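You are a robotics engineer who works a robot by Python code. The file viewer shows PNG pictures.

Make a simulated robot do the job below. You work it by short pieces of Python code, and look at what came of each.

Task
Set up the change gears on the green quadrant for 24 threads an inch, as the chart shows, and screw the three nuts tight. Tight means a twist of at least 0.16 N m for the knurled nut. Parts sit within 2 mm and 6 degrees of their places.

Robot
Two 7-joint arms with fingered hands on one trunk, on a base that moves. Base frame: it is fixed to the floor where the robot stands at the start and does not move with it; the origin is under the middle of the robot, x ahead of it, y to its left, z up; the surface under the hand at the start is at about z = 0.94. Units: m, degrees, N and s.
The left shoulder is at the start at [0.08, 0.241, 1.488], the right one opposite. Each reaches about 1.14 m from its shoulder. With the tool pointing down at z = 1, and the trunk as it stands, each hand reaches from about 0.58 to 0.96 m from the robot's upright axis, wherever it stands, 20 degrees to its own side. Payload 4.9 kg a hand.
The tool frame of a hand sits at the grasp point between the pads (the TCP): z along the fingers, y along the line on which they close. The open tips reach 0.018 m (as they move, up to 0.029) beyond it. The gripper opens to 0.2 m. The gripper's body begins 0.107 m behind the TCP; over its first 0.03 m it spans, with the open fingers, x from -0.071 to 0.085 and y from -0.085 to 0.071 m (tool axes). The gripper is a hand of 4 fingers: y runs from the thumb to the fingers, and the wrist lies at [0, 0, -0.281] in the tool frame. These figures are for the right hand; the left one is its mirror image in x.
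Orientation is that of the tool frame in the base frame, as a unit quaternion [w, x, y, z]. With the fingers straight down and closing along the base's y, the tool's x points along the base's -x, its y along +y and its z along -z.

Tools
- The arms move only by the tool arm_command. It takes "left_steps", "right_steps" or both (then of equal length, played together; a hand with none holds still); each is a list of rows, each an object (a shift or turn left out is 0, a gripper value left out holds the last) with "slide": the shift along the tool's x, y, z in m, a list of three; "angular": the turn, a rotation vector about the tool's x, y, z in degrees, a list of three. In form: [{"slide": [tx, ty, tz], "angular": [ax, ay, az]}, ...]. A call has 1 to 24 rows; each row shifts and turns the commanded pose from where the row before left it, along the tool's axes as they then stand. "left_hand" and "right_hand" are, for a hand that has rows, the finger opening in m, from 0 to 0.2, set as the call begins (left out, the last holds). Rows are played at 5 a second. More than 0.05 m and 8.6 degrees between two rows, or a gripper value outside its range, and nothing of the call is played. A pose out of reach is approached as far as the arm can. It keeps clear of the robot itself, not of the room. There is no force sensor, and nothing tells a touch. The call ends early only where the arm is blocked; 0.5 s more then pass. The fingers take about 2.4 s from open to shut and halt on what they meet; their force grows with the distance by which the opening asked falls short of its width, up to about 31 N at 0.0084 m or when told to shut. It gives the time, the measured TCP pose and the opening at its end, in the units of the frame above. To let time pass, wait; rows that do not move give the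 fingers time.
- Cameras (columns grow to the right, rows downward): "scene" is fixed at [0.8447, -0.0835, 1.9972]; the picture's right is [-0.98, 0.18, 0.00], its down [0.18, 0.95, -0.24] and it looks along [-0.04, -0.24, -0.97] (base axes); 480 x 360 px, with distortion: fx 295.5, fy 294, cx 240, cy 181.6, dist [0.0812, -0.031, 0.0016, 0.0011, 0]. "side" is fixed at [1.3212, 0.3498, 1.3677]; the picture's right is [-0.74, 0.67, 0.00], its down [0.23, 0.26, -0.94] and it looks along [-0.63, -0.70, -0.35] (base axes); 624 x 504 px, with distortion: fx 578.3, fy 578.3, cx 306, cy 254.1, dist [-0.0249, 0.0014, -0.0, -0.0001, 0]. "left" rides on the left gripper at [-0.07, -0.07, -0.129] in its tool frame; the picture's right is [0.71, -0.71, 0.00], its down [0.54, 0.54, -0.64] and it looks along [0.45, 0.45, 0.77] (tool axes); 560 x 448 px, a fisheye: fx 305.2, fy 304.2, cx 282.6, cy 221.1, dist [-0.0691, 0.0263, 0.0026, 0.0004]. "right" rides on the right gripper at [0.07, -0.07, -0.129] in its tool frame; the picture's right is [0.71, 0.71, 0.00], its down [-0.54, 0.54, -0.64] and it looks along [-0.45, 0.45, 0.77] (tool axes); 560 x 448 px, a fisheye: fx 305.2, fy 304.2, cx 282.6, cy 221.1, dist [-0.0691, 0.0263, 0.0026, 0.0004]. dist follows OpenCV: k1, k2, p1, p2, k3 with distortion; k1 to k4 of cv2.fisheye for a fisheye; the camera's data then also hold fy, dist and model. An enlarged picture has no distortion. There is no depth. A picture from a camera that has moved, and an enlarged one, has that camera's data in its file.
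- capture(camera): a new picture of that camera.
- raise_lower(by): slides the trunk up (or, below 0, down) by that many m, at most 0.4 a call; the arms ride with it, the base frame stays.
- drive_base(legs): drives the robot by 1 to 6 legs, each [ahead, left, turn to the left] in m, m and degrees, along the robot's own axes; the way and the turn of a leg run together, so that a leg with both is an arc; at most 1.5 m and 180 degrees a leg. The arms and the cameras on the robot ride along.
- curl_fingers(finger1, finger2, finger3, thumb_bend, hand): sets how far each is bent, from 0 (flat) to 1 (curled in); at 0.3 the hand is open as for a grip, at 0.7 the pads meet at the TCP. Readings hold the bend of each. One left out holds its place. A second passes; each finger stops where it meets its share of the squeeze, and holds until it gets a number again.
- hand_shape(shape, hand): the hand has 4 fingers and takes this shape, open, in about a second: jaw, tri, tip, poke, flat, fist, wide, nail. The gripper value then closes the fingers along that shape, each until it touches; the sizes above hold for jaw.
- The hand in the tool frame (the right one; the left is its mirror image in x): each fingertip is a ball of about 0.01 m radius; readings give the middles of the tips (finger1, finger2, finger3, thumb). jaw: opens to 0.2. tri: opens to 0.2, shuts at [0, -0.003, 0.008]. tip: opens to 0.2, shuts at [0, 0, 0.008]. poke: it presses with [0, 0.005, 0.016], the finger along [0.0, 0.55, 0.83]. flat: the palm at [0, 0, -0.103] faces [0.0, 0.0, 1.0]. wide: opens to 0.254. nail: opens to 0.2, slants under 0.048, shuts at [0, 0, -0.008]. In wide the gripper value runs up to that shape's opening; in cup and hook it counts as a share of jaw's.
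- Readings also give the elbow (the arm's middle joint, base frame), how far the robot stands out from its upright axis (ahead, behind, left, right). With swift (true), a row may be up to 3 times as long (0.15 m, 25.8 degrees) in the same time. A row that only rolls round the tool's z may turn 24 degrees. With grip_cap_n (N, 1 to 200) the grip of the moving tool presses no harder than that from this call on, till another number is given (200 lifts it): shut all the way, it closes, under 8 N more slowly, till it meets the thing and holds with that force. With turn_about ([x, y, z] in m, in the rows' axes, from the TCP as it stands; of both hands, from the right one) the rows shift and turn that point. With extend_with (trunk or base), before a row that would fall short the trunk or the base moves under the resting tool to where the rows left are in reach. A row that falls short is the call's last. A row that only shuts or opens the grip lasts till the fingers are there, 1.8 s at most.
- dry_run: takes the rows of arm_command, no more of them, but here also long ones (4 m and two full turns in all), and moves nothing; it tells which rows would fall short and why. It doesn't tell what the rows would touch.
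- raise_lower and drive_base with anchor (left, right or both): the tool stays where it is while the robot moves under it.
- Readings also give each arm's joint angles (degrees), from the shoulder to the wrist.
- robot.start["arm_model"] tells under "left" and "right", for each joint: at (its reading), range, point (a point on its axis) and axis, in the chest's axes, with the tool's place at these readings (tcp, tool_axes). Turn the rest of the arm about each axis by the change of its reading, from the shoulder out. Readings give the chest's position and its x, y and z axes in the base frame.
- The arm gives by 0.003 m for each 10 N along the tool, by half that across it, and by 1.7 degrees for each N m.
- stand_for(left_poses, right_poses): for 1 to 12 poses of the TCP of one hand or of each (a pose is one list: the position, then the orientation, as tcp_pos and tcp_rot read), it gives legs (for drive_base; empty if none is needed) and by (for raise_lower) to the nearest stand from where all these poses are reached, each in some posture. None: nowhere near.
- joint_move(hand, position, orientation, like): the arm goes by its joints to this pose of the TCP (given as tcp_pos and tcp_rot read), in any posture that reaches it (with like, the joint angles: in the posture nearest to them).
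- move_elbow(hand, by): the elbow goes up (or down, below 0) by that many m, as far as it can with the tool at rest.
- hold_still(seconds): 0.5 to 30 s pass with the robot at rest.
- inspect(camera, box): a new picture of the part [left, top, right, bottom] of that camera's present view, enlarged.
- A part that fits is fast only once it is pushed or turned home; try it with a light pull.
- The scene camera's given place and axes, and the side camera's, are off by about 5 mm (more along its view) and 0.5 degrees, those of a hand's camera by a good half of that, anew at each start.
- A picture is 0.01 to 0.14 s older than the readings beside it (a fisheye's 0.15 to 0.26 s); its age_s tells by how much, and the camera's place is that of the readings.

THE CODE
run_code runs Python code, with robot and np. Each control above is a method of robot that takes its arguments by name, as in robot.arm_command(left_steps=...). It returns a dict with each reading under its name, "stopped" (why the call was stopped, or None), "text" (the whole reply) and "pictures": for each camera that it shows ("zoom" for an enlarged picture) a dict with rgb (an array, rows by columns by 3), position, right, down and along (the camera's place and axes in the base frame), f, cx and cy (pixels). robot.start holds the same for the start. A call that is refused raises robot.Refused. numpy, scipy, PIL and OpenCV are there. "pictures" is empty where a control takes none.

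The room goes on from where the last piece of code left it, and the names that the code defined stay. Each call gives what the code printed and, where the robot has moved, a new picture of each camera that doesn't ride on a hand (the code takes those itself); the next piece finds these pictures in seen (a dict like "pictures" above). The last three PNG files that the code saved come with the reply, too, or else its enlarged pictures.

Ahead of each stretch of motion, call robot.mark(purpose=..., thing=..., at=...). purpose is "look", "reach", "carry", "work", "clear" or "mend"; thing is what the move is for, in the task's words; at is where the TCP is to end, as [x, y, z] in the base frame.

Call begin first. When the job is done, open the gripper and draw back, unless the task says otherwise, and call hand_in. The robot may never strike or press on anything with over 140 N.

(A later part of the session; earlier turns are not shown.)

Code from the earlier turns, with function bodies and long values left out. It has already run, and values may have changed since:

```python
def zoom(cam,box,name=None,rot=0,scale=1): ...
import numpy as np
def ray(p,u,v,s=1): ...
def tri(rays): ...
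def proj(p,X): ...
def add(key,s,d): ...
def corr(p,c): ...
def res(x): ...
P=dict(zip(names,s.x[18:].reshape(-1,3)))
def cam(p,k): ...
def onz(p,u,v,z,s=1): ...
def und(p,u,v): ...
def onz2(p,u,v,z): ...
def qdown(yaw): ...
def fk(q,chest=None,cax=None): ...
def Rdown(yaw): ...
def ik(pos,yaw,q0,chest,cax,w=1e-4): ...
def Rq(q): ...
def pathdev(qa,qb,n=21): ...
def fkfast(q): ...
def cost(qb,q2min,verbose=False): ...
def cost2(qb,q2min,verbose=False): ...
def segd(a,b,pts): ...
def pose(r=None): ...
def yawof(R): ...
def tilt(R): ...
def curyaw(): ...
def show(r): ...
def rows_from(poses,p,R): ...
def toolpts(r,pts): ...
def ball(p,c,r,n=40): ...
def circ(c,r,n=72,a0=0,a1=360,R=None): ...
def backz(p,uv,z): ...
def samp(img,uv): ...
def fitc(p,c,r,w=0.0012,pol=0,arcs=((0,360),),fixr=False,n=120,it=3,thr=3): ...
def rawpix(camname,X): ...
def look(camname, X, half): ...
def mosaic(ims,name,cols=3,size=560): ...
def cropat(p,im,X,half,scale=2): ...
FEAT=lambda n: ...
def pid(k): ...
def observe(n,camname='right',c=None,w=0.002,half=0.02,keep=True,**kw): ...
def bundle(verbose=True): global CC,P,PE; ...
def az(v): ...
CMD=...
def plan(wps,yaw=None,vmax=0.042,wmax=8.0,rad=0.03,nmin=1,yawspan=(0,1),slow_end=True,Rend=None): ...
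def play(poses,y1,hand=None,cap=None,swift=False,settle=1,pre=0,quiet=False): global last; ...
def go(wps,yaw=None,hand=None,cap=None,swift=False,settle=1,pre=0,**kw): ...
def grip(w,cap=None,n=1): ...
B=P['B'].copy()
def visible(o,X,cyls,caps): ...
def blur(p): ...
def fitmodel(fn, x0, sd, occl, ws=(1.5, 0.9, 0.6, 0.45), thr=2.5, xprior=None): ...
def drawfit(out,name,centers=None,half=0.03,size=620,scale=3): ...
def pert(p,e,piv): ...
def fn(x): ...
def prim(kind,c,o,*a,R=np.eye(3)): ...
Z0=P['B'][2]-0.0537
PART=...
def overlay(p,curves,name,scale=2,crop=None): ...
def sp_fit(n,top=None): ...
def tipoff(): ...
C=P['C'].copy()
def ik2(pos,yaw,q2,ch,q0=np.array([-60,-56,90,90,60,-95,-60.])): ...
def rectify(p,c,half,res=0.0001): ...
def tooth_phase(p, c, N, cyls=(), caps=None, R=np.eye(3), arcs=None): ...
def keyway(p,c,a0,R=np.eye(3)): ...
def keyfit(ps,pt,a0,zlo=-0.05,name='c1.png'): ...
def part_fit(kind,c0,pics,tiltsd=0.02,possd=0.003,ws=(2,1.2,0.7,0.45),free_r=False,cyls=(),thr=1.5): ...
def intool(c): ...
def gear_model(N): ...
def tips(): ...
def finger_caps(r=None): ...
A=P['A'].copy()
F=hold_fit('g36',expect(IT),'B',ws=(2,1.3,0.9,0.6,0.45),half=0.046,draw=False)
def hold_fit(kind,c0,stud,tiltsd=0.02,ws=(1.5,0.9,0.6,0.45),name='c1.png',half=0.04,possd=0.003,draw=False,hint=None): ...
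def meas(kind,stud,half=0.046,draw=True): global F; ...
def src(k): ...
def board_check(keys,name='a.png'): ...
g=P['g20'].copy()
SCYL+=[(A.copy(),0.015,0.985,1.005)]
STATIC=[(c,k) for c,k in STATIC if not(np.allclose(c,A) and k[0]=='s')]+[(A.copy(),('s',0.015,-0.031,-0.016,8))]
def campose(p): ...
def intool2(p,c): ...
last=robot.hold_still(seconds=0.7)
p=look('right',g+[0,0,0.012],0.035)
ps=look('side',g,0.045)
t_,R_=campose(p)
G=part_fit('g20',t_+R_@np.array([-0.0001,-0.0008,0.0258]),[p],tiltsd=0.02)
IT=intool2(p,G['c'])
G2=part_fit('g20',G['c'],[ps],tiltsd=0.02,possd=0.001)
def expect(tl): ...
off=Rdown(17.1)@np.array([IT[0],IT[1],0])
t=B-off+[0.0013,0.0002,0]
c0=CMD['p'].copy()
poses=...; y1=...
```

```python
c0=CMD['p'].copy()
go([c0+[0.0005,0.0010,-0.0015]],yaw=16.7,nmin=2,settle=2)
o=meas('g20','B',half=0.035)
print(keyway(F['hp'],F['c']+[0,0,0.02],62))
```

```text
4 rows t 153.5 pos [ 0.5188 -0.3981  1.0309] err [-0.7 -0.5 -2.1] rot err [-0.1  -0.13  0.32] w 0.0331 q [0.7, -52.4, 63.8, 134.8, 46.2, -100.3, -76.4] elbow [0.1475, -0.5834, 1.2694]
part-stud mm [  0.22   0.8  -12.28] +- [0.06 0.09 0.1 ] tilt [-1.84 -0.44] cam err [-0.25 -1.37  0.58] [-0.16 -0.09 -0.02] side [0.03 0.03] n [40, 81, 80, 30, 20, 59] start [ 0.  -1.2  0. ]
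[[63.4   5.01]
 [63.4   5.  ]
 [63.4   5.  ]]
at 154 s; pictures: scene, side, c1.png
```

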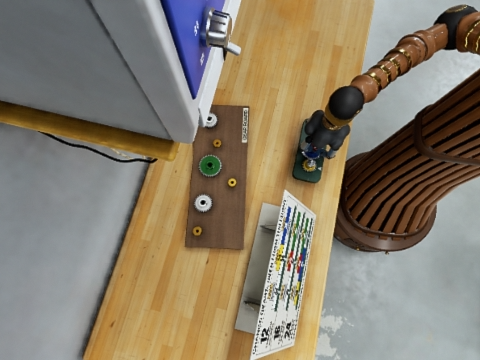

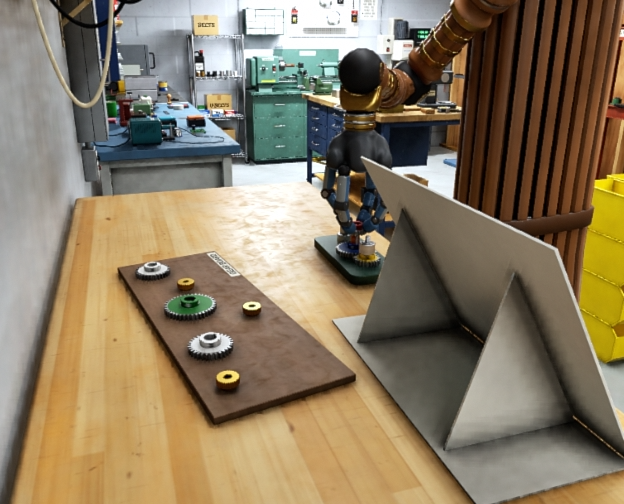

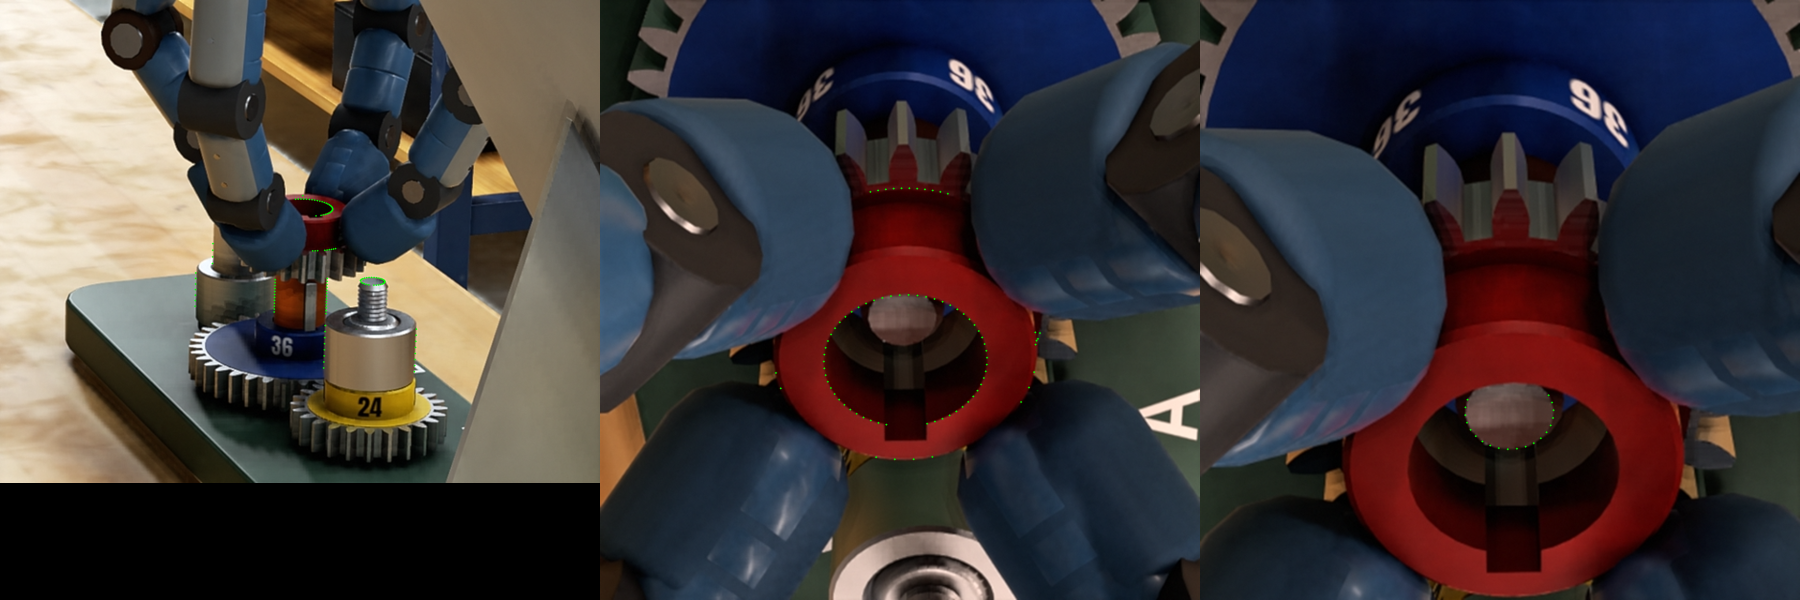

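```python
c0=CMD['p'].copy()
go([c0+[-0.0001,-0.0004,-0.0015],c0+[-0.0001,-0.0004,-0.007]],vmax=0.003,rad=0.001,settle=2)
o=meas('g20','B',half=0.035);print(tips())
```

```text
5 rows t 154.6 pos [ 0.5184 -0.397   1.025 ] err [-1.  1. -1.] rot err [-0.11 -0.02 -0.02] w 0.0332 q [1.3, -52.3, 62.8, 134.2, 45.5, -99.4, -76.4] elbow [0.1461, -0.5796, 1.2663]
part-stud mm [ -0.4   -0.05 -19.36] +- [0.07 0.09 0.09] tilt [-1.65 -0.36] cam err [-0.12 -0.99  0.83] [-0.17  0.01 -0.1 ] side [-0.19 -0.05] n [41, 75, 80, 33, 30, 54] start [ 0.3 -0.5  0. ]
[[25.1, 0.3, 7.4], [-0.4, 24.3, 7.5], [-23.3, -0.1, 7.2], [0.2, -22.6, 5.6]]
at 155 s; pictures: scene, side, c1.png
```

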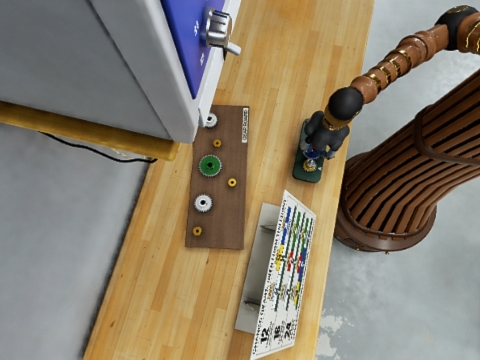

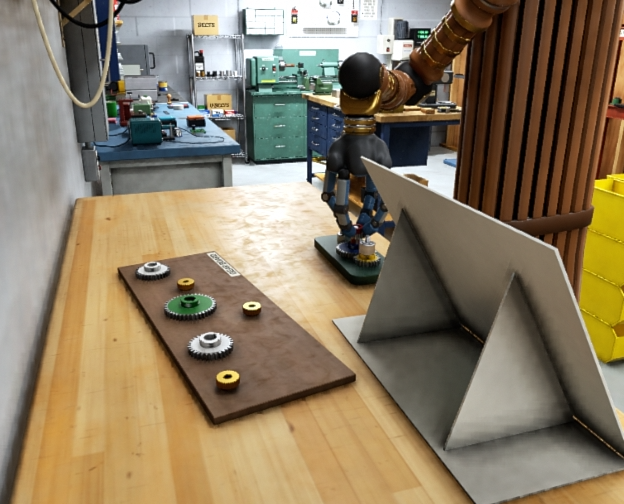

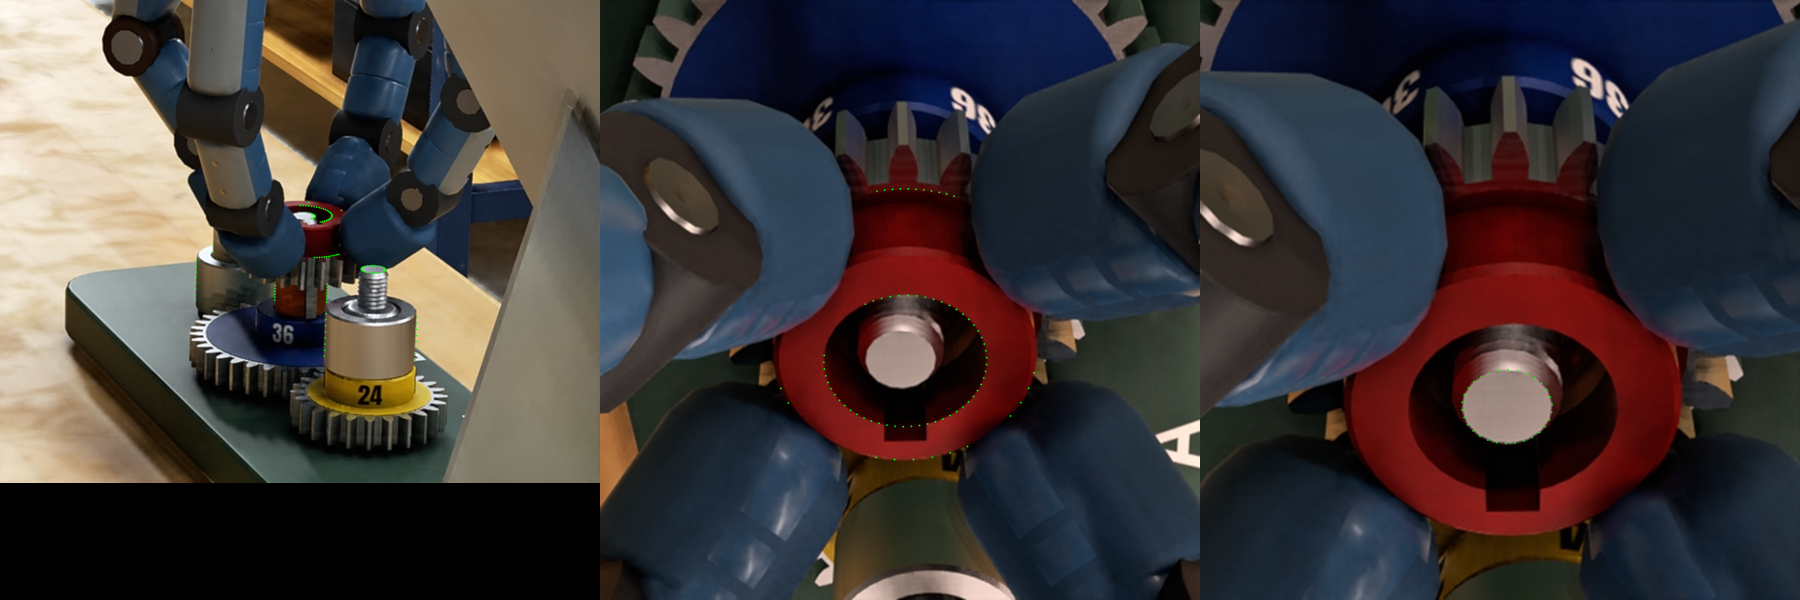

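```python
c0=CMD['p'].copy()
go([c0+[0.0002,0.0,-0.0147]],vmax=0.005,settle=1)
o=meas('g20','B',half=0.035);print(tips())
print(keyway(F['hp'],F['c']+[0,0,0.02],62))
```

```text
4 rows t 155.5 pos [ 0.5184 -0.3978  1.0105] err [-1.2  0.2 -0.8] rot err [-0.02  0.11 -0.02] w 0.0332 q [1.5, -52.1, 61.4, 132.8, 44.4, -97.9, -76.9] elbow [0.1429, -0.5792, 1.2665]
part-stud mm [  0.01   1.05 -32.32] +- [0.09 0.11 0.11] tilt [-0.8  -0.28] cam err [-1.05 -0.75  2.15] [-0.03 -0.12  0.03] side [-0.07 -0.04] n [31, 71, 83, 39, 30, 54] start [-0.7 -0.2  1.5]
[[25.1, 0.3, 7.4], [-0.4, 24.3, 7.5], [-23.3, -0.1, 7.2], [0.2, -22.6, 5.6]]
[[57.65 10.28]
 [57.4  10.14]
 [57.35  9.8 ]]
at 156 s; pictures: scene, side, c1.png
```

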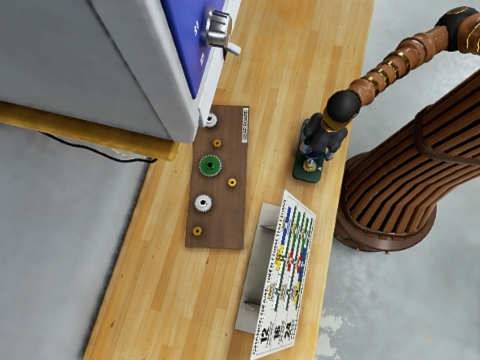

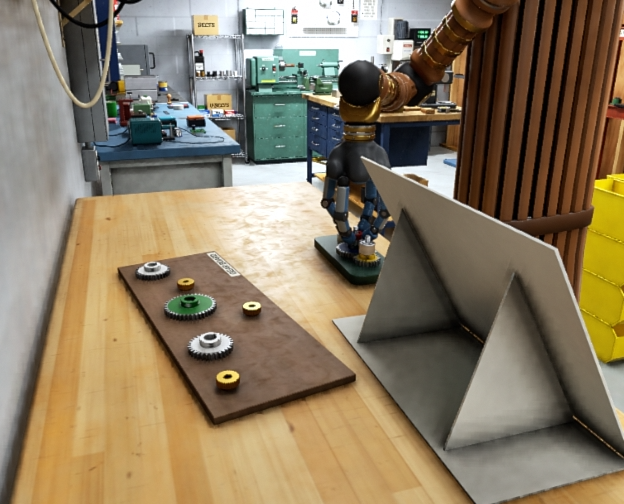

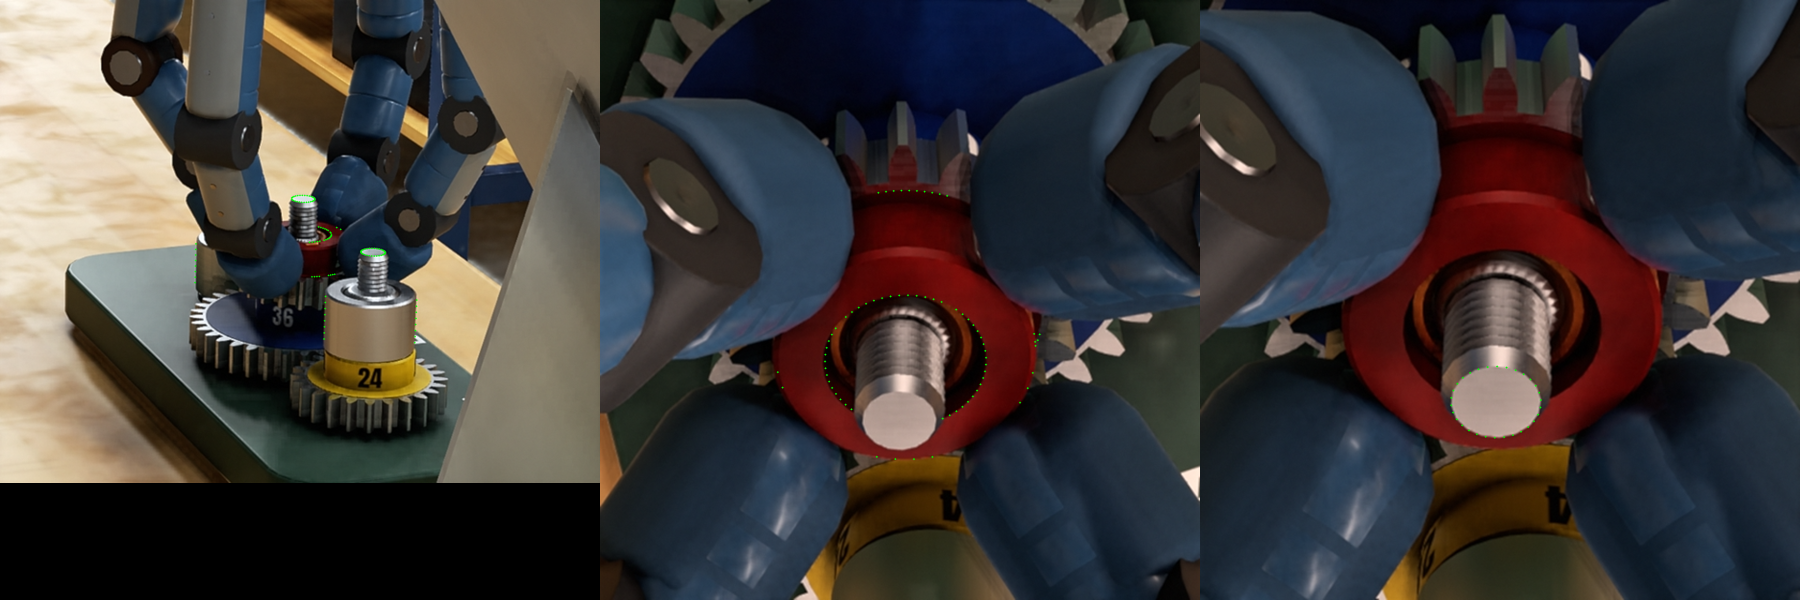

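```python
c0=CMD['p'].copy();g=P['g40'].copy()
robot.mark(purpose='clear',thing='20 gear',at=[c0[0],c0[1],1.055])
grip(0.048)
poses,y1=plan([c0+[0,0,0.046],(g[0]+0.002,g[1]+0.0012,1.05),(g[0]+0.002,g[1]+0.0012,0.999)],yaw=22.9,rad=0.04,yawspan=(0.25,0.9))
k_=next(i for i,(pp,RR) in enumerate(poses) if pp[2]>1.04)+1
play(poses[:k_],16.7,settle=0,quiet=True)
robot.mark(purpose='reach',thing='40 gear',at=[g[0],g[1],0.977])
play(poses[k_:],y1,hand=0.076,settle=2)
p=look('right',g,0.05)
G=part_fit('g40',g-[0,0,0.02],[p],tiltsd=0.002);print(intool2(p,G['c']+[0,0,0.01])*1000,tips())
print(tooth_phase(p,G['c']+[0,0,0.01],40,cyls=[(G['c'],0.015,G['c'][2]+0.01,G['c'][2]+0.02)]),keyway(p,G['c']+[0,0,0.02],90))
drawfit(G['out'],'c1.png',size=700)
SCYL+=[(B.copy(),0.018,0.985,0.995),(B.copy(),0.015,0.995,1.005)]
STATIC=[(c,k) for c,k in STATIC if not(np.allclose(c,B) and k[0]=='s')]+[(B.copy(),('s',0.015,-0.023,-0.015,6))]
ps=look('side',B-[0,0,0.03],0.05);pt=look('scene',B-[0,0,0.03],0.045)
G2=part_fit('g20',np.r_[B[:2],Z0+0.02],[ps,pt],tiltsd=0.002,possd=0.001,cyls=SCYL[:6]+[(A,0.015,0.965,1.005)]);print((G2['c']-B)*1000)
drawfit(G2['out'],'c2.png',B-[0,0,0.03],0.045,800,3)
print(tooth_phase(pt,G2['c']+[0,0,0.01],20,cyls=SCYL[:6]+[(B,0.015,0.995,1.005)],caps=[]),keyway(pt,G2['c']+[0,0,0.02],62))
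```

```text
1 rows t 156.5 pos [ 0.5178 -0.3983  1.0104] err [-1.8 -0.3 -0.9] rot err [-0.11 -0.02 -0.02] w 0.0495 q [1.5, -52.1, 61.3, 132.7, 44.3, -97.9, -76.9] elbow [0.1429, -0.5792, 1.2665]
tips [[33.0, 0.0, 8.1], [-0.3, 34.0, 8.0], [-34.5, -0.2, 8.0], [0.5, -34.6, 8.3]]
14 rows t 160.3 pos [ 0.8936 -0.4098  0.9989] err [-0.4  0.6 -0.1] rot err [ 0.14 -0.09 -0.17] w 0.0765 q [-56.6, -55.1, 101.8, 73.9, 53.4, -89.8, -94.3] elbow [0.4869, -0.5119, 1.3069]
g40 c [ 0.8931 -0.4105  0.9527] d [1.12 1.09 0.83] +- [0.04 0.07 0.13] tilt [ 0.05 -0.  ] dr -0.0 n [150]
[ 0.5685  0.0673 36.4743] [[46.9, -0.7, 7.4], [-0.4, 47.5, 8.5], [-48.4, 0.5, 8.2], [0.2, -48.5, 7.9]]
(np.float64(0.335495113006563), [(0, 0.01), (30, 0.03), (60, 0.07), (90, 0.1), (120, 0.13), (150, 0.15), (210, 0.19), (240, -0.32), (270, -0.44), (330, -0.05)]) [[90.45  4.96]
 [90.45  4.98]
 [90.55  4.99]]
g20 c [ 0.5174 -0.4     0.9852] d [-0.67 -0.56  0.03] +- [0.1  0.1  0.07] tilt [-0.02  0.03] dr -0.0 n [138, 126]
[ -0.6674  -0.5603 -33.669 ]
(np.float64(7.593422767638058), [(0, 0.17), (30, -0.2), (60, -0.49), (90, -0.73), (120, -0.65), (150, -0.48), (180, -0.19), (210, 0.18), (240, 0.44), (270, 0.59), (300, 0.81), (330, 0.57)]) [[55.3   9.88]
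 [61.35  4.94]
 [59.95  5.43]]
at 160 s; pictures: scene, side, c1.png, c2.png
```

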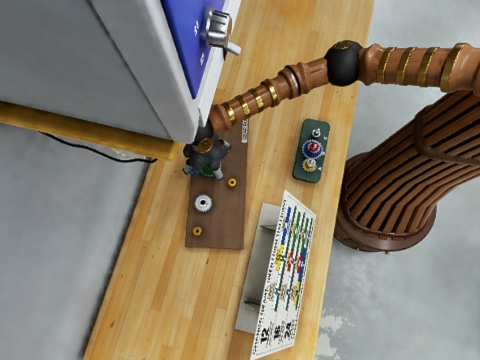

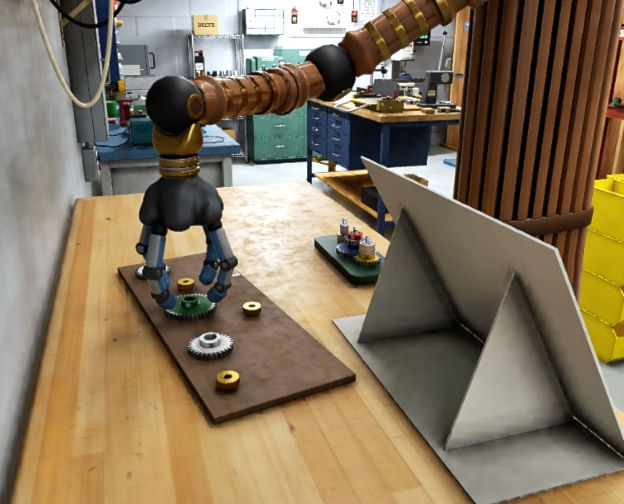

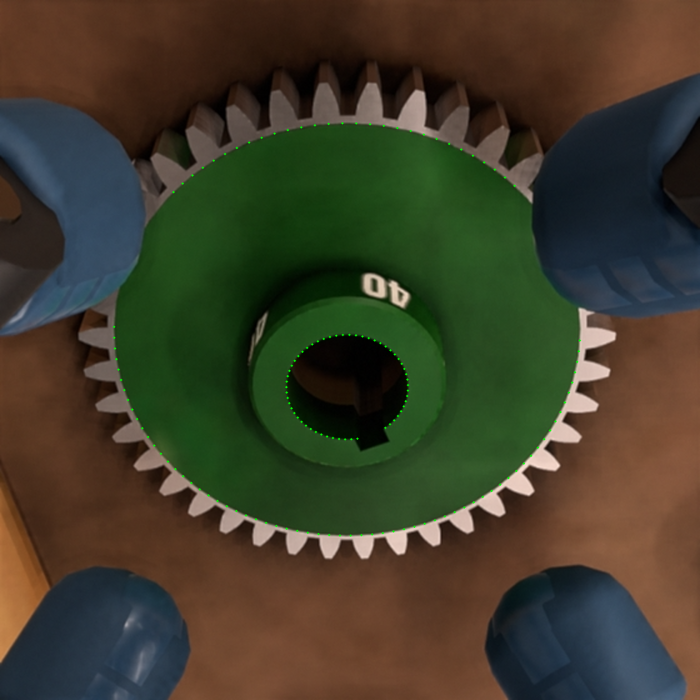

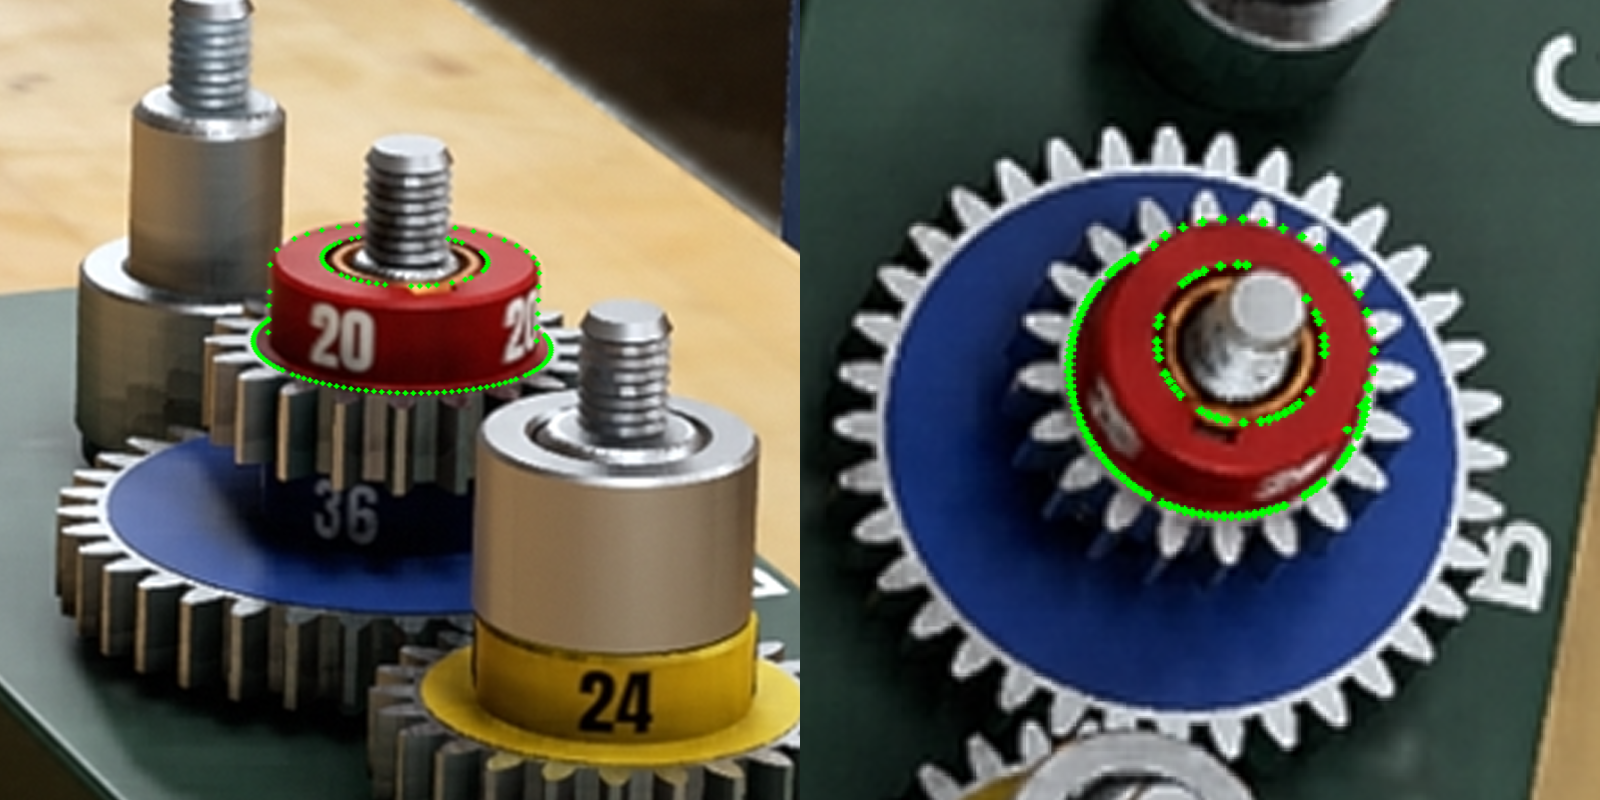

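```python
c0=CMD['p'].copy()
go([c0+[0,0,-0.0215]],vmax=0.008,settle=1)
p=look('right',g,0.05)
G=part_fit('g40',G['c'],[p],tiltsd=0.002);it=intool2(p,G['c']+[0,0,0.01]);print(it*1000,tips())
if np.linalg.norm(it[:2])<0.0018 and 0.013<it[2]<0.0153:
    grip(0.0,cap=25)
    last=robot.hold_still(seconds=0.9);print((pose()[0]-CMD['p'])*1000,last['right_width'],tips())
    p=look('right',g,0.05)
    G=part_fit('g40',G['c'],[p],tiltsd=0.02);print(intool2(p,G['c']+[0,0,0.01])*1000,tipoff()*1000)
drawfit(G['out'],'c1.png',size=700)
ps=look('side',g,0.055);overlay(ps,[],'c2.png',1.5);
```

```text
4 rows t 161.4 pos [ 0.8916 -0.4121  0.9778] err [-2.4 -1.7  0.3] rot err [ 0.14 -0.09 -0.17] w 0.0768 q [-56.9, -54.2, 101.0, 72.0, 52.9, -87.7, -95.1] elbow [0.4861, -0.5094, 1.2985]
g40 c [ 0.8914 -0.4113  0.9521] d [-1.67 -0.81 -0.62] +- [0.04 0.07 0.11] tilt [ 0.1  -0.04] dr 0.0 n [161]
[ 0.1972  0.2712 15.7321] [[46.9, -0.7, 7.4], [-0.4, 47.5, 8.5], [-48.4, 0.5, 8.2], [0.2, -48.5, 7.9]]
at 161 s; pictures: scene, side, c1.png, c2.png
```

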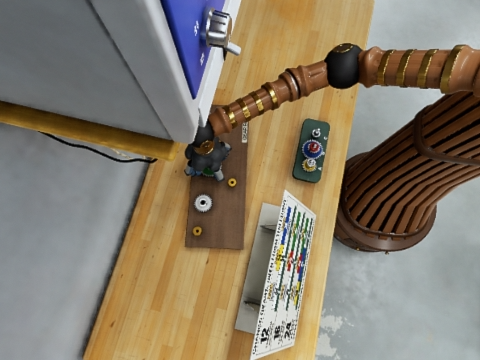

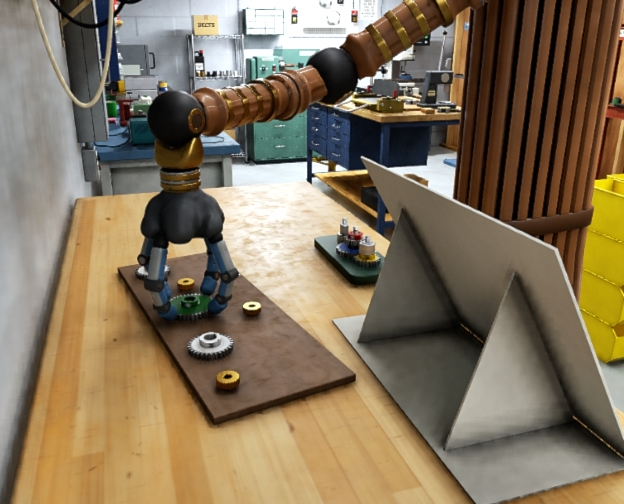

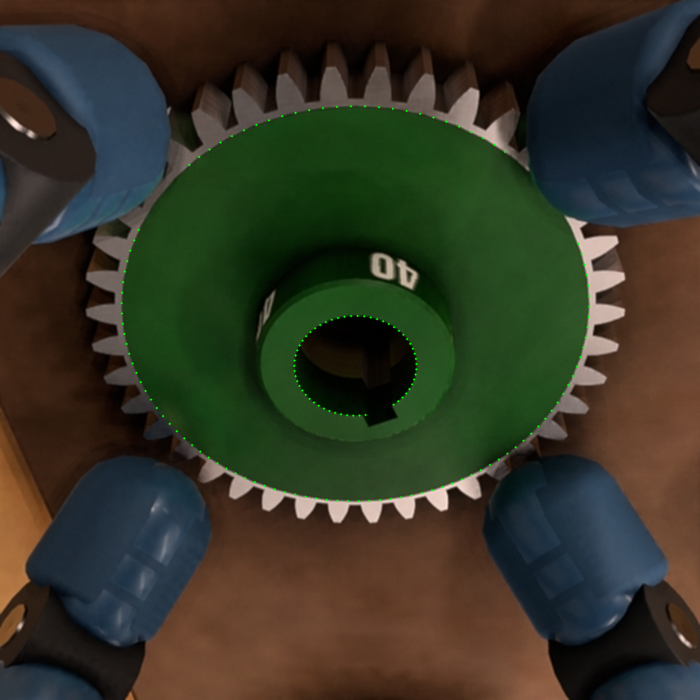

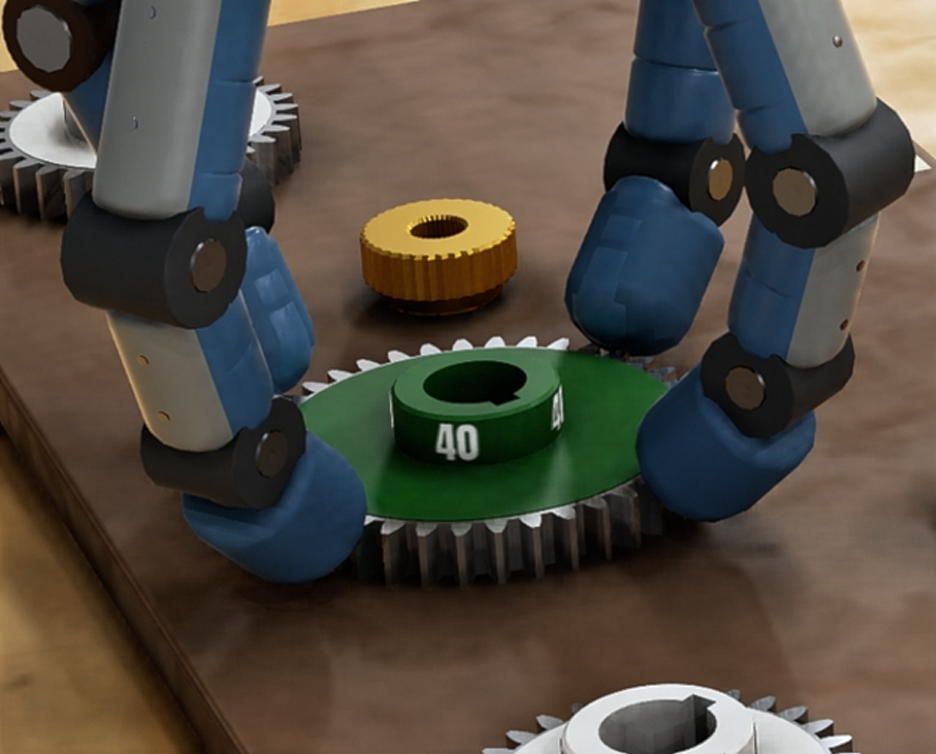

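```python
go([CMD['p']+[0,0,-0.0014]],nmin=1,settle=0)
grip(0.0,cap=25)
last=robot.hold_still(seconds=0.9);print((pose()[0]-CMD['p'])*1000,last['right_width'],tips())
p=look('right',g,0.05)
G=part_fit('g40',G['c'],[p],tiltsd=0.02);print(intool2(p,G['c']+[0,0,0.01])*1000,tipoff()*1000)
drawfit(G['out'],'c1.png',size=700)
ps=look('side',g,0.055);overlay(ps,[],'c2.png',1.5);
```

```text
1 rows t 162.1 pos [ 0.8929 -0.4116  0.9765] err [-1.1 -1.2  0.4] rot err [ 0.14 -0.09 -0.17] w 0.0764 q [-56.9, -54.2, 101.0, 71.9, 52.9, -87.7, -95.1] elbow [0.4863, -0.5043, 1.3009]
1 rows t 162.8 pos [ 0.8924 -0.4113  0.978 ] err [-1.6 -0.9  1.9] rot err [ 0.16 -0.2  -0.17] w 0.072 q [-56.9, -54.2, 101.0, 72.0, 52.9, -87.7, -95.1] elbow [0.4845, -0.5083, 1.2972]
tips [[43.7, 1.0, 7.3], [0.0, 44.3, 7.0], [-44.4, -0.2, 7.7], [0.2, -42.2, 6.7]]
[-1.7635 -0.7002  2.4   ] 0.0689 [[43.1, -1.2, 6.7], [-0.1, 44.0, 8.1], [-44.4, -0.2, 7.7], [0.8, -40.3, 7.4]]
g40 c [ 0.893  -0.4091  0.9521] d [ 1.57  2.21 -0.02] +- [0.04 0.09 0.14] tilt [ 0.15 -0.04] dr -0.0 n [131]
[-0.5325 -0.4606 16.4978] [-0.65  1.85  0.  ]
at 164 s; pictures: scene, side, c1.png, c2.png
```

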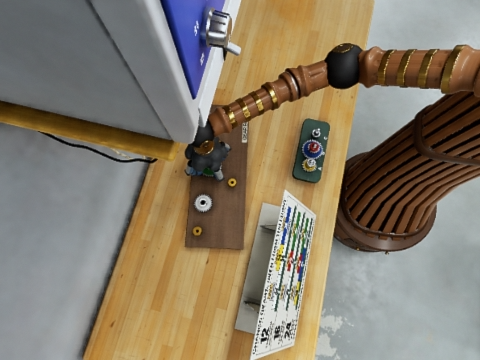

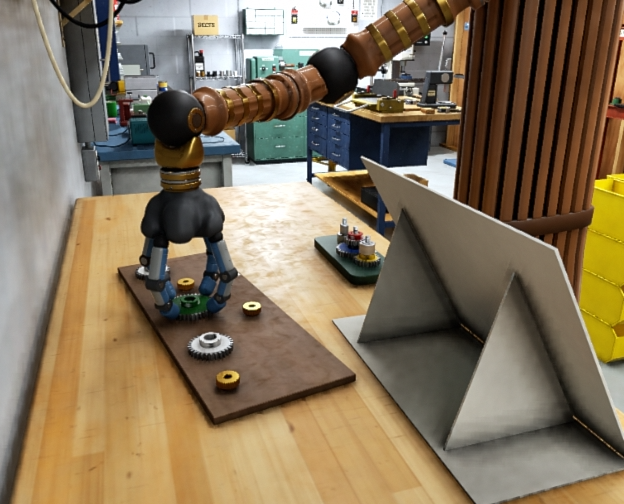

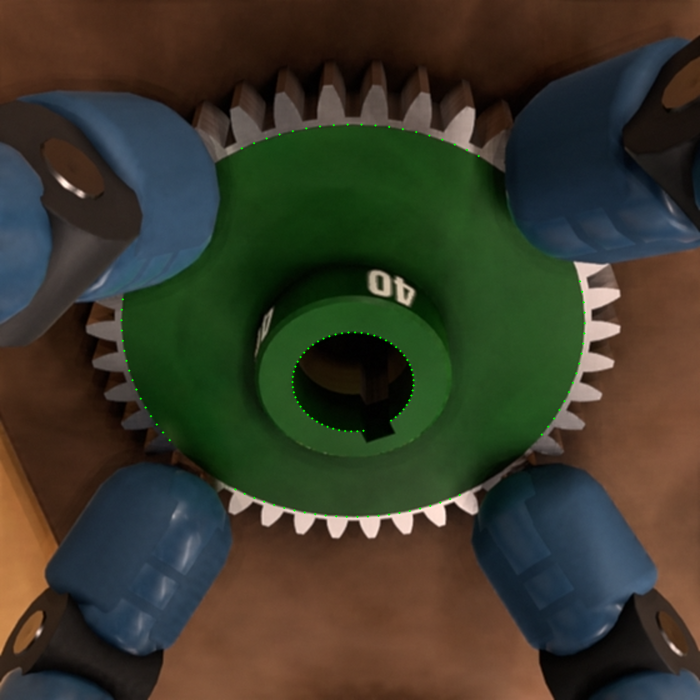

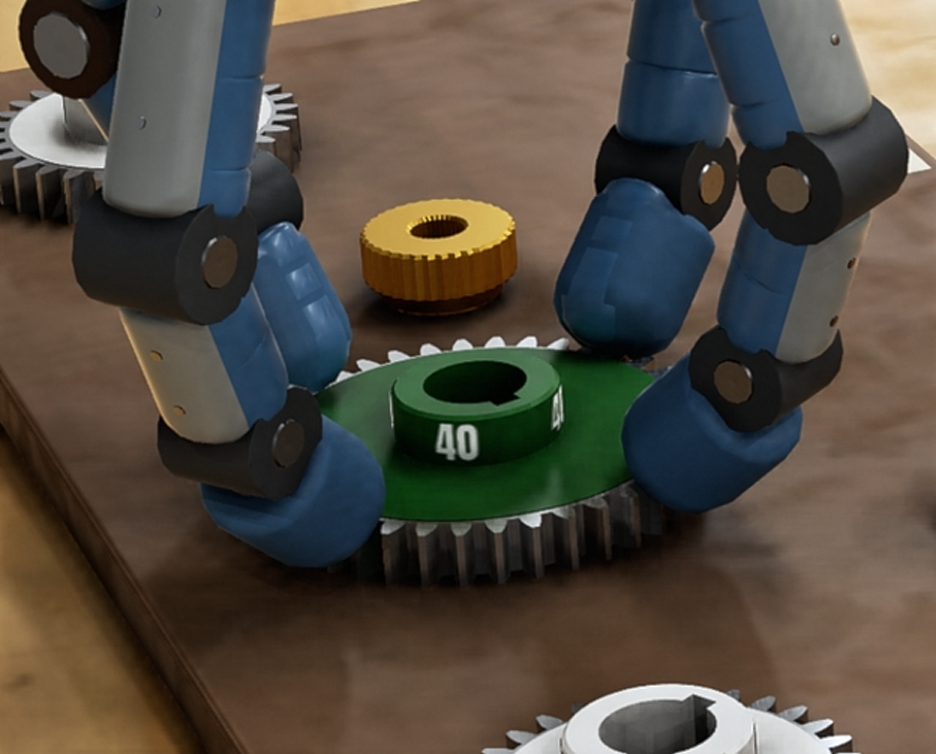

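```python
robot.mark(purpose='carry',thing='40 gear',at=[C[0],C[1],1.012])
c0=CMD['p'].copy();go([c0+[0,0,0.013]],vmax=0.003,settle=2);print(tips())
p=look('right',g+[0,0,0.008],0.05);ps=look('side',g,0.055)
t_,R_=campose(p)
G=part_fit('g40',t_+R_@np.array([-0.0005,-0.0005,0.0268]),[p],tiltsd=0.03);IT=intool2(p,G['c']);print(IT*1000,tooth_phase(p,G['c']+[0,0,0.01],40,cyls=[(G['c'],0.015,G['c'][2]+0.01,G['c'][2]+0.02)]))
G2=part_fit('g40',G['c'],[ps],tiltsd=0.03,possd=0.001)
drawfit(G['out']+G2['out'],'c1.png',size=800)
```

```text
9 rows t 165.6 pos [ 0.8929 -0.4103  0.988 ] err [-1.1  0.1 -1.1] rot err [ 0.14 -0.09 -0.17] w 0.0677 q [-56.5, -54.8, 101.0, 73.4, 53.3, -88.8, -94.4] elbow [0.481, -0.5111, 1.3041]
[[42.6, -0.8, 7.9], [-0.4, 42.6, 7.8], [-43.7, -0.2, 7.9], [0.8, -40.3, 7.4]]
g40 c [ 0.8926 -0.4112  0.9614] d [ 0.14 -0.25 -0.19] +- [0.05 0.1  0.14] tilt [-0.09 -0.12] dr -0.0 n [132]
[-0.5283 -0.7819 26.9899] (np.float64(0.2841449253719734), [(0, -0.32), (30, -0.01), (60, 0.08), (120, 0.35), (150, 0.28), (210, 0.38), (240, -0.56), (330, -0.15)])
g40 c [ 0.8926 -0.4115  0.9618] d [ 0.   -0.32  0.36] +- [0.44 0.78 0.4 ] tilt [-0.36  0.09] dr 0.0 n [97]
at 166 s; pictures: scene, side, c1.png
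```

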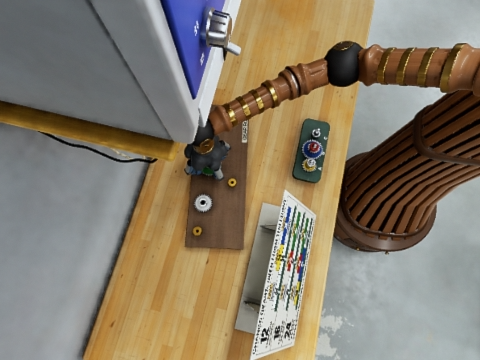

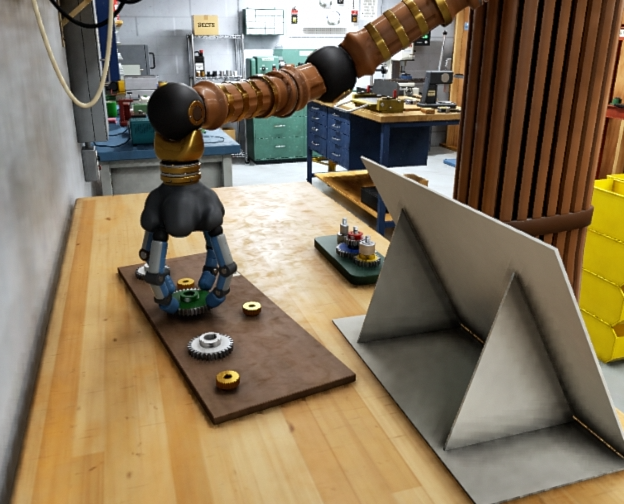

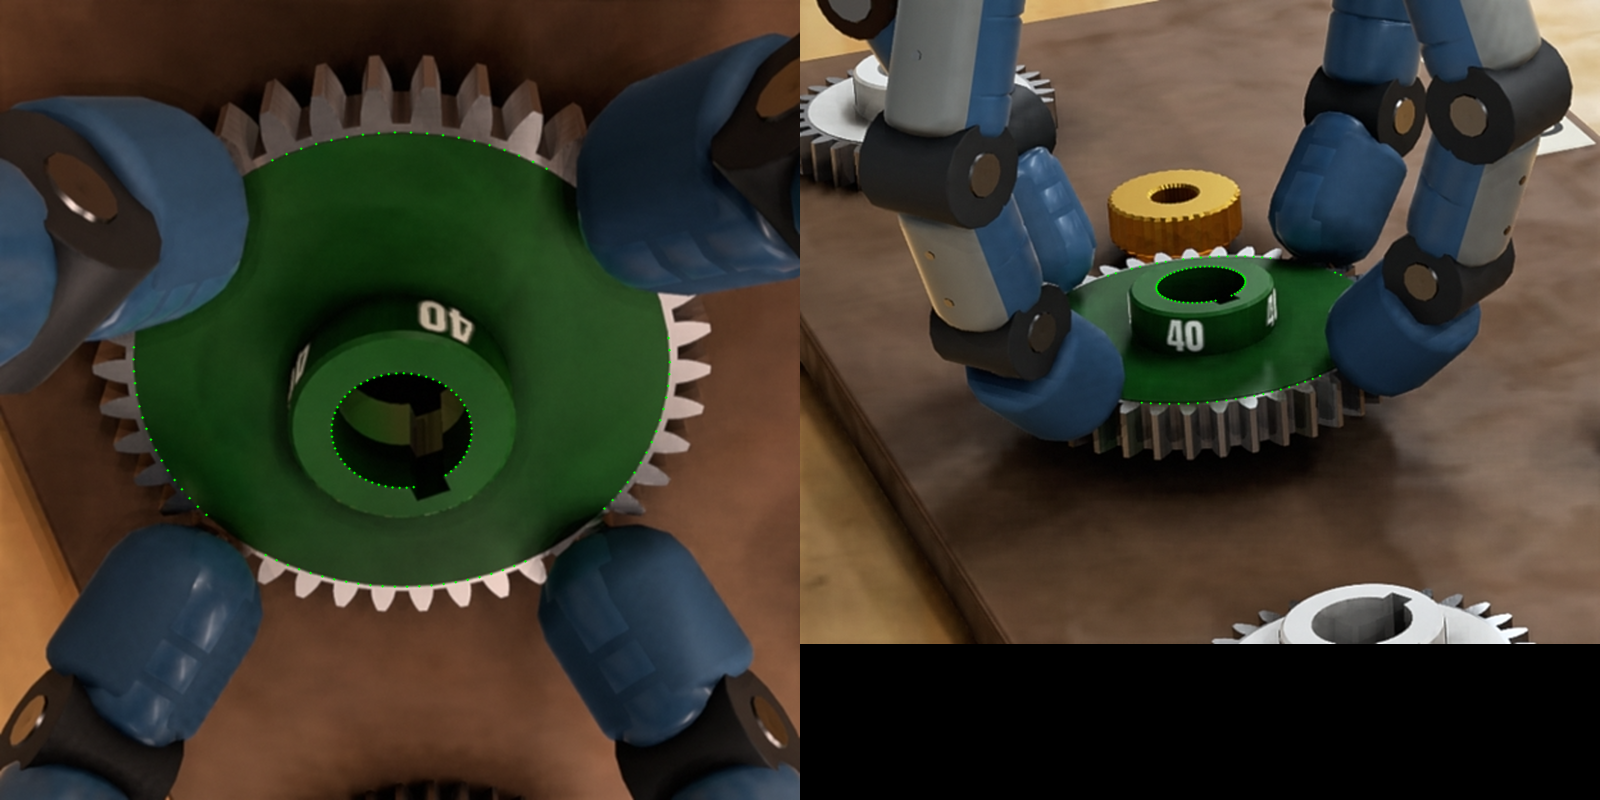

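```python
YC=23.3
off=Rdown(YC)@np.array([IT[0],IT[1],0]);t=C-off+[0.0017,0.0006,0];c0=CMD['p'].copy()
poses,y1=plan([(c0[0],c0[1],1.025),(0.62,-0.445,1.066),(t[0],t[1],1.068),(t[0],t[1],1.051)],yaw=YC,vmax=0.03,rad=0.05)
print(len(poses));play(poses,y1,settle=0)
go([(t[0],t[1],1.0352)],vmax=0.005,settle=3);print(tips())
STATIC=[(c,k) for c,k in STATIC if not(np.allclose(c,C) and k[0]=='s' and k[1]==0.009)]+[(C.copy(),('s',0.009,-0.032,-0.017,8))]
o=meas('g40','C',half=0.05)
print(tooth_phase(F['hp'],F['c']+[0,0,0.01],40,cyls=[(F['c'],0.015,F['c'][2]+0.01,F['c'][2]+0.02)]))
```

```text
18
18 rows t 169.6 pos [ 0.4928 -0.4534  1.0496] err [-1.5  0.1 -1.4] rot err [-0.09 -0.14 -0.12] w 0.0678 q [9.4, -53.3, 66.9, 135.3, 48.7, -101.5, -92.3] elbow [0.0951, -0.5717, 1.2748]
8 rows t 171.3 pos [ 0.4935 -0.4534  1.0345] err [-0.8  0.1 -0.7] rot err [-0.09 -0.14 -0.12] w 0.0678 q [9.8, -53.1, 65.0, 134.0, 47.3, -99.8, -92.8] elbow [0.0934, -0.5703, 1.2711]
[[42.6, -0.8, 7.9], [-0.4, 42.6, 7.8], [-43.7, -0.2, 7.9], [0.8, -40.3, 7.4]]
part-stud mm [ -0.51  -0.33 -10.9 ] +- [0.05 0.07 0.07] tilt [-0.33  0.17] cam err [-0.63 -0.17  0.37] [ 0.    0.14 -0.03] side [-0.15 -0.04] n [79, 130, 103, 43, 42, 20] start [-0.5  0.3  0. ]
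(np.float64(0.5646856978632846), [(0, -1.73), (30, -0.05), (60, 0.34), (120, -3.44), (150, -3.87), (210, 0.48), (240, 0.15), (330, 0.35)])
at 171 s; pictures: scene, side, c1.png
```

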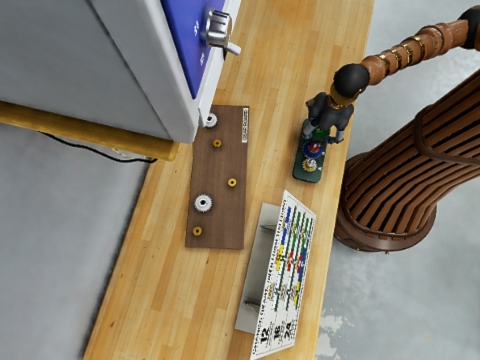

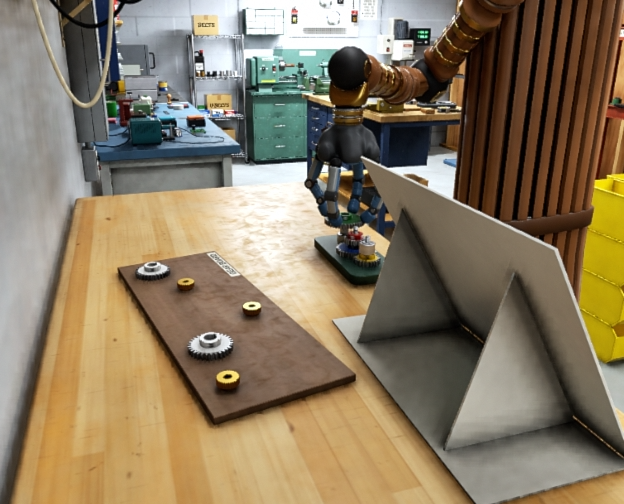

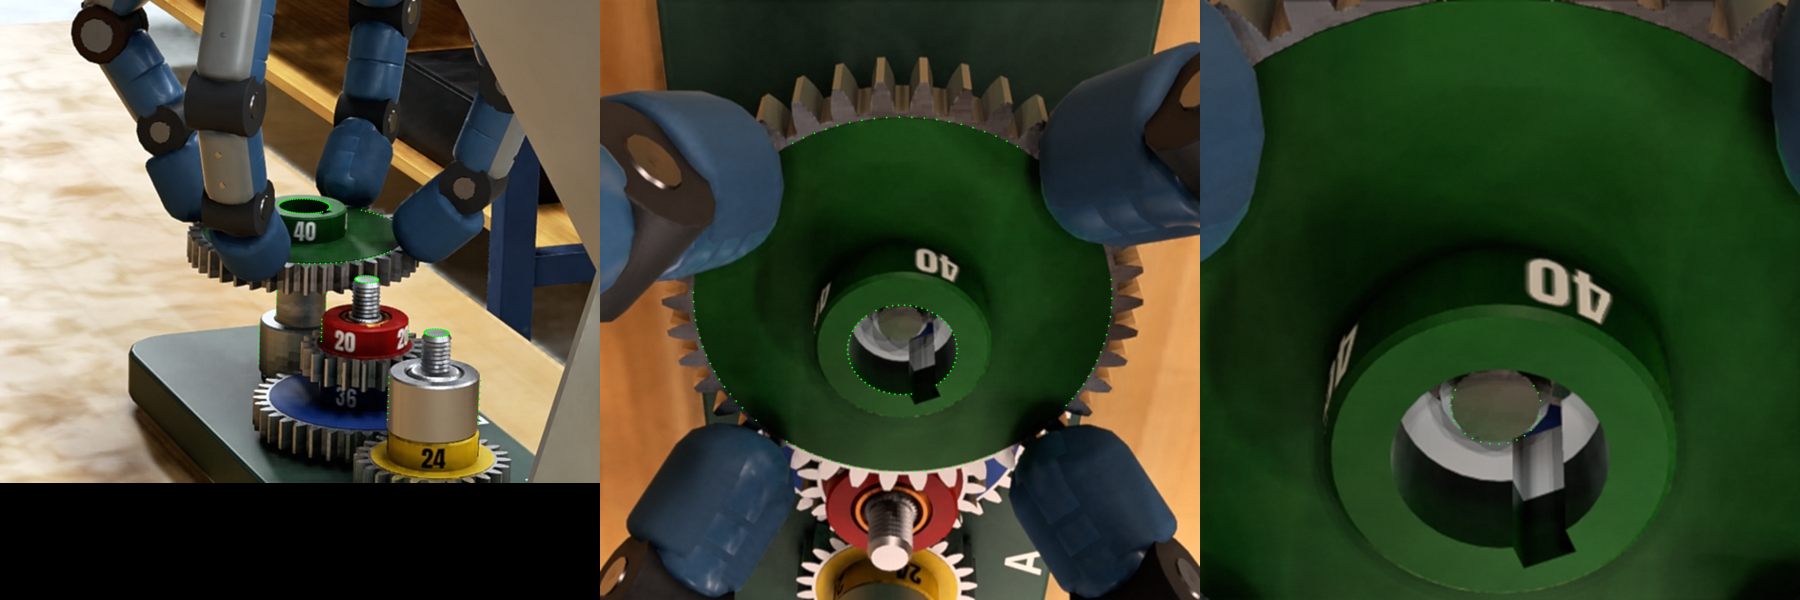

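```python
c0=CMD['p'].copy();d=np.array([0.0003,0.0002,0])
go([c0+d+[0,0,-0.002],c0+d+[0,0,-0.0078]],vmax=0.003,rad=0.001,settle=1)
o=meas('g40','C',half=0.05)
if o[2]<-0.0175:
    go([c0+d+[0,0,-0.017]],vmax=0.004,settle=1)
    o=meas('g40','C',half=0.05)
    if o[2]<-0.0265:
        go([c0+d+[0,0,-0.0236]],vmax=0.004,settle=1)
        o=meas('g40','C',half=0.05)
print(tips())
```

```text
4 rows t 172.3 pos [ 0.4952 -0.455   1.0277] err [ 0.6 -1.7  0.3] rot err [ 0.05 -0.22  0.02] w 0.0678 q [9.9, -53.0, 64.3, 133.1, 46.8, -98.9, -93.2] elbow [0.0927, -0.5686, 1.2693]
part-stud mm [  0.59   0.73 -17.81] +- [0.05 0.06 0.07] tilt [0.16 0.28] cam err [-0.8   0.67  0.68] [ 0.29  0.17 -0.05] side [-0.05 -0.06] n [78, 131, 113, 44, 40, 29] start [-1.   0.3  1.5]
4 rows t 173.1 pos [ 0.4951 -0.4541  1.0162] err [ 0.5 -0.8 -2. ] rot err [ 0.05 -0.22  0.02] w 0.0678 q [10.2, -52.9, 63.1, 132.3, 45.9, -97.7, -93.6] elbow [0.0917, -0.5675, 1.2698]
part-stud mm [  0.38   0.87 -27.7 ] +- [0.06 0.07 0.07] tilt [0.09 0.21] cam err [-0.56  0.15  1.8 ] [ 0.24  0.09 -0.06] side [0.03 0.11] n [54, 123, 120, 44, 40, 30] start [-0.2  0.8  1.5]
3 rows t 173.8 pos [ 0.492  -0.4547  1.012 ] err [-2.6 -1.4  0.4] rot err [-0.04 -0.36 -0.12] w 0.0678 q [10.4, -52.8, 62.5, 131.8, 45.4, -97.1, -93.7] elbow [0.0919, -0.5656, 1.2707]
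part-stud mm [ -0.04   0.11 -33.59] +- [0.07 0.08 0.08] tilt [-0.19  0.27] cam err [-3.04 -0.94  0.47] [ 0.04  0.32 -0.06] side [-0.04  0.05] n [47, 110, 122, 45, 41, 30] start [-2.8 -0.5  0. ]
[[42.6, -0.8, 7.9], [-1.2, 42.8, 7.6], [-43.7, -0.2, 7.9], [0.8, -40.3, 7.4]]
at 174 s; pictures: scene, side, c1.png
```

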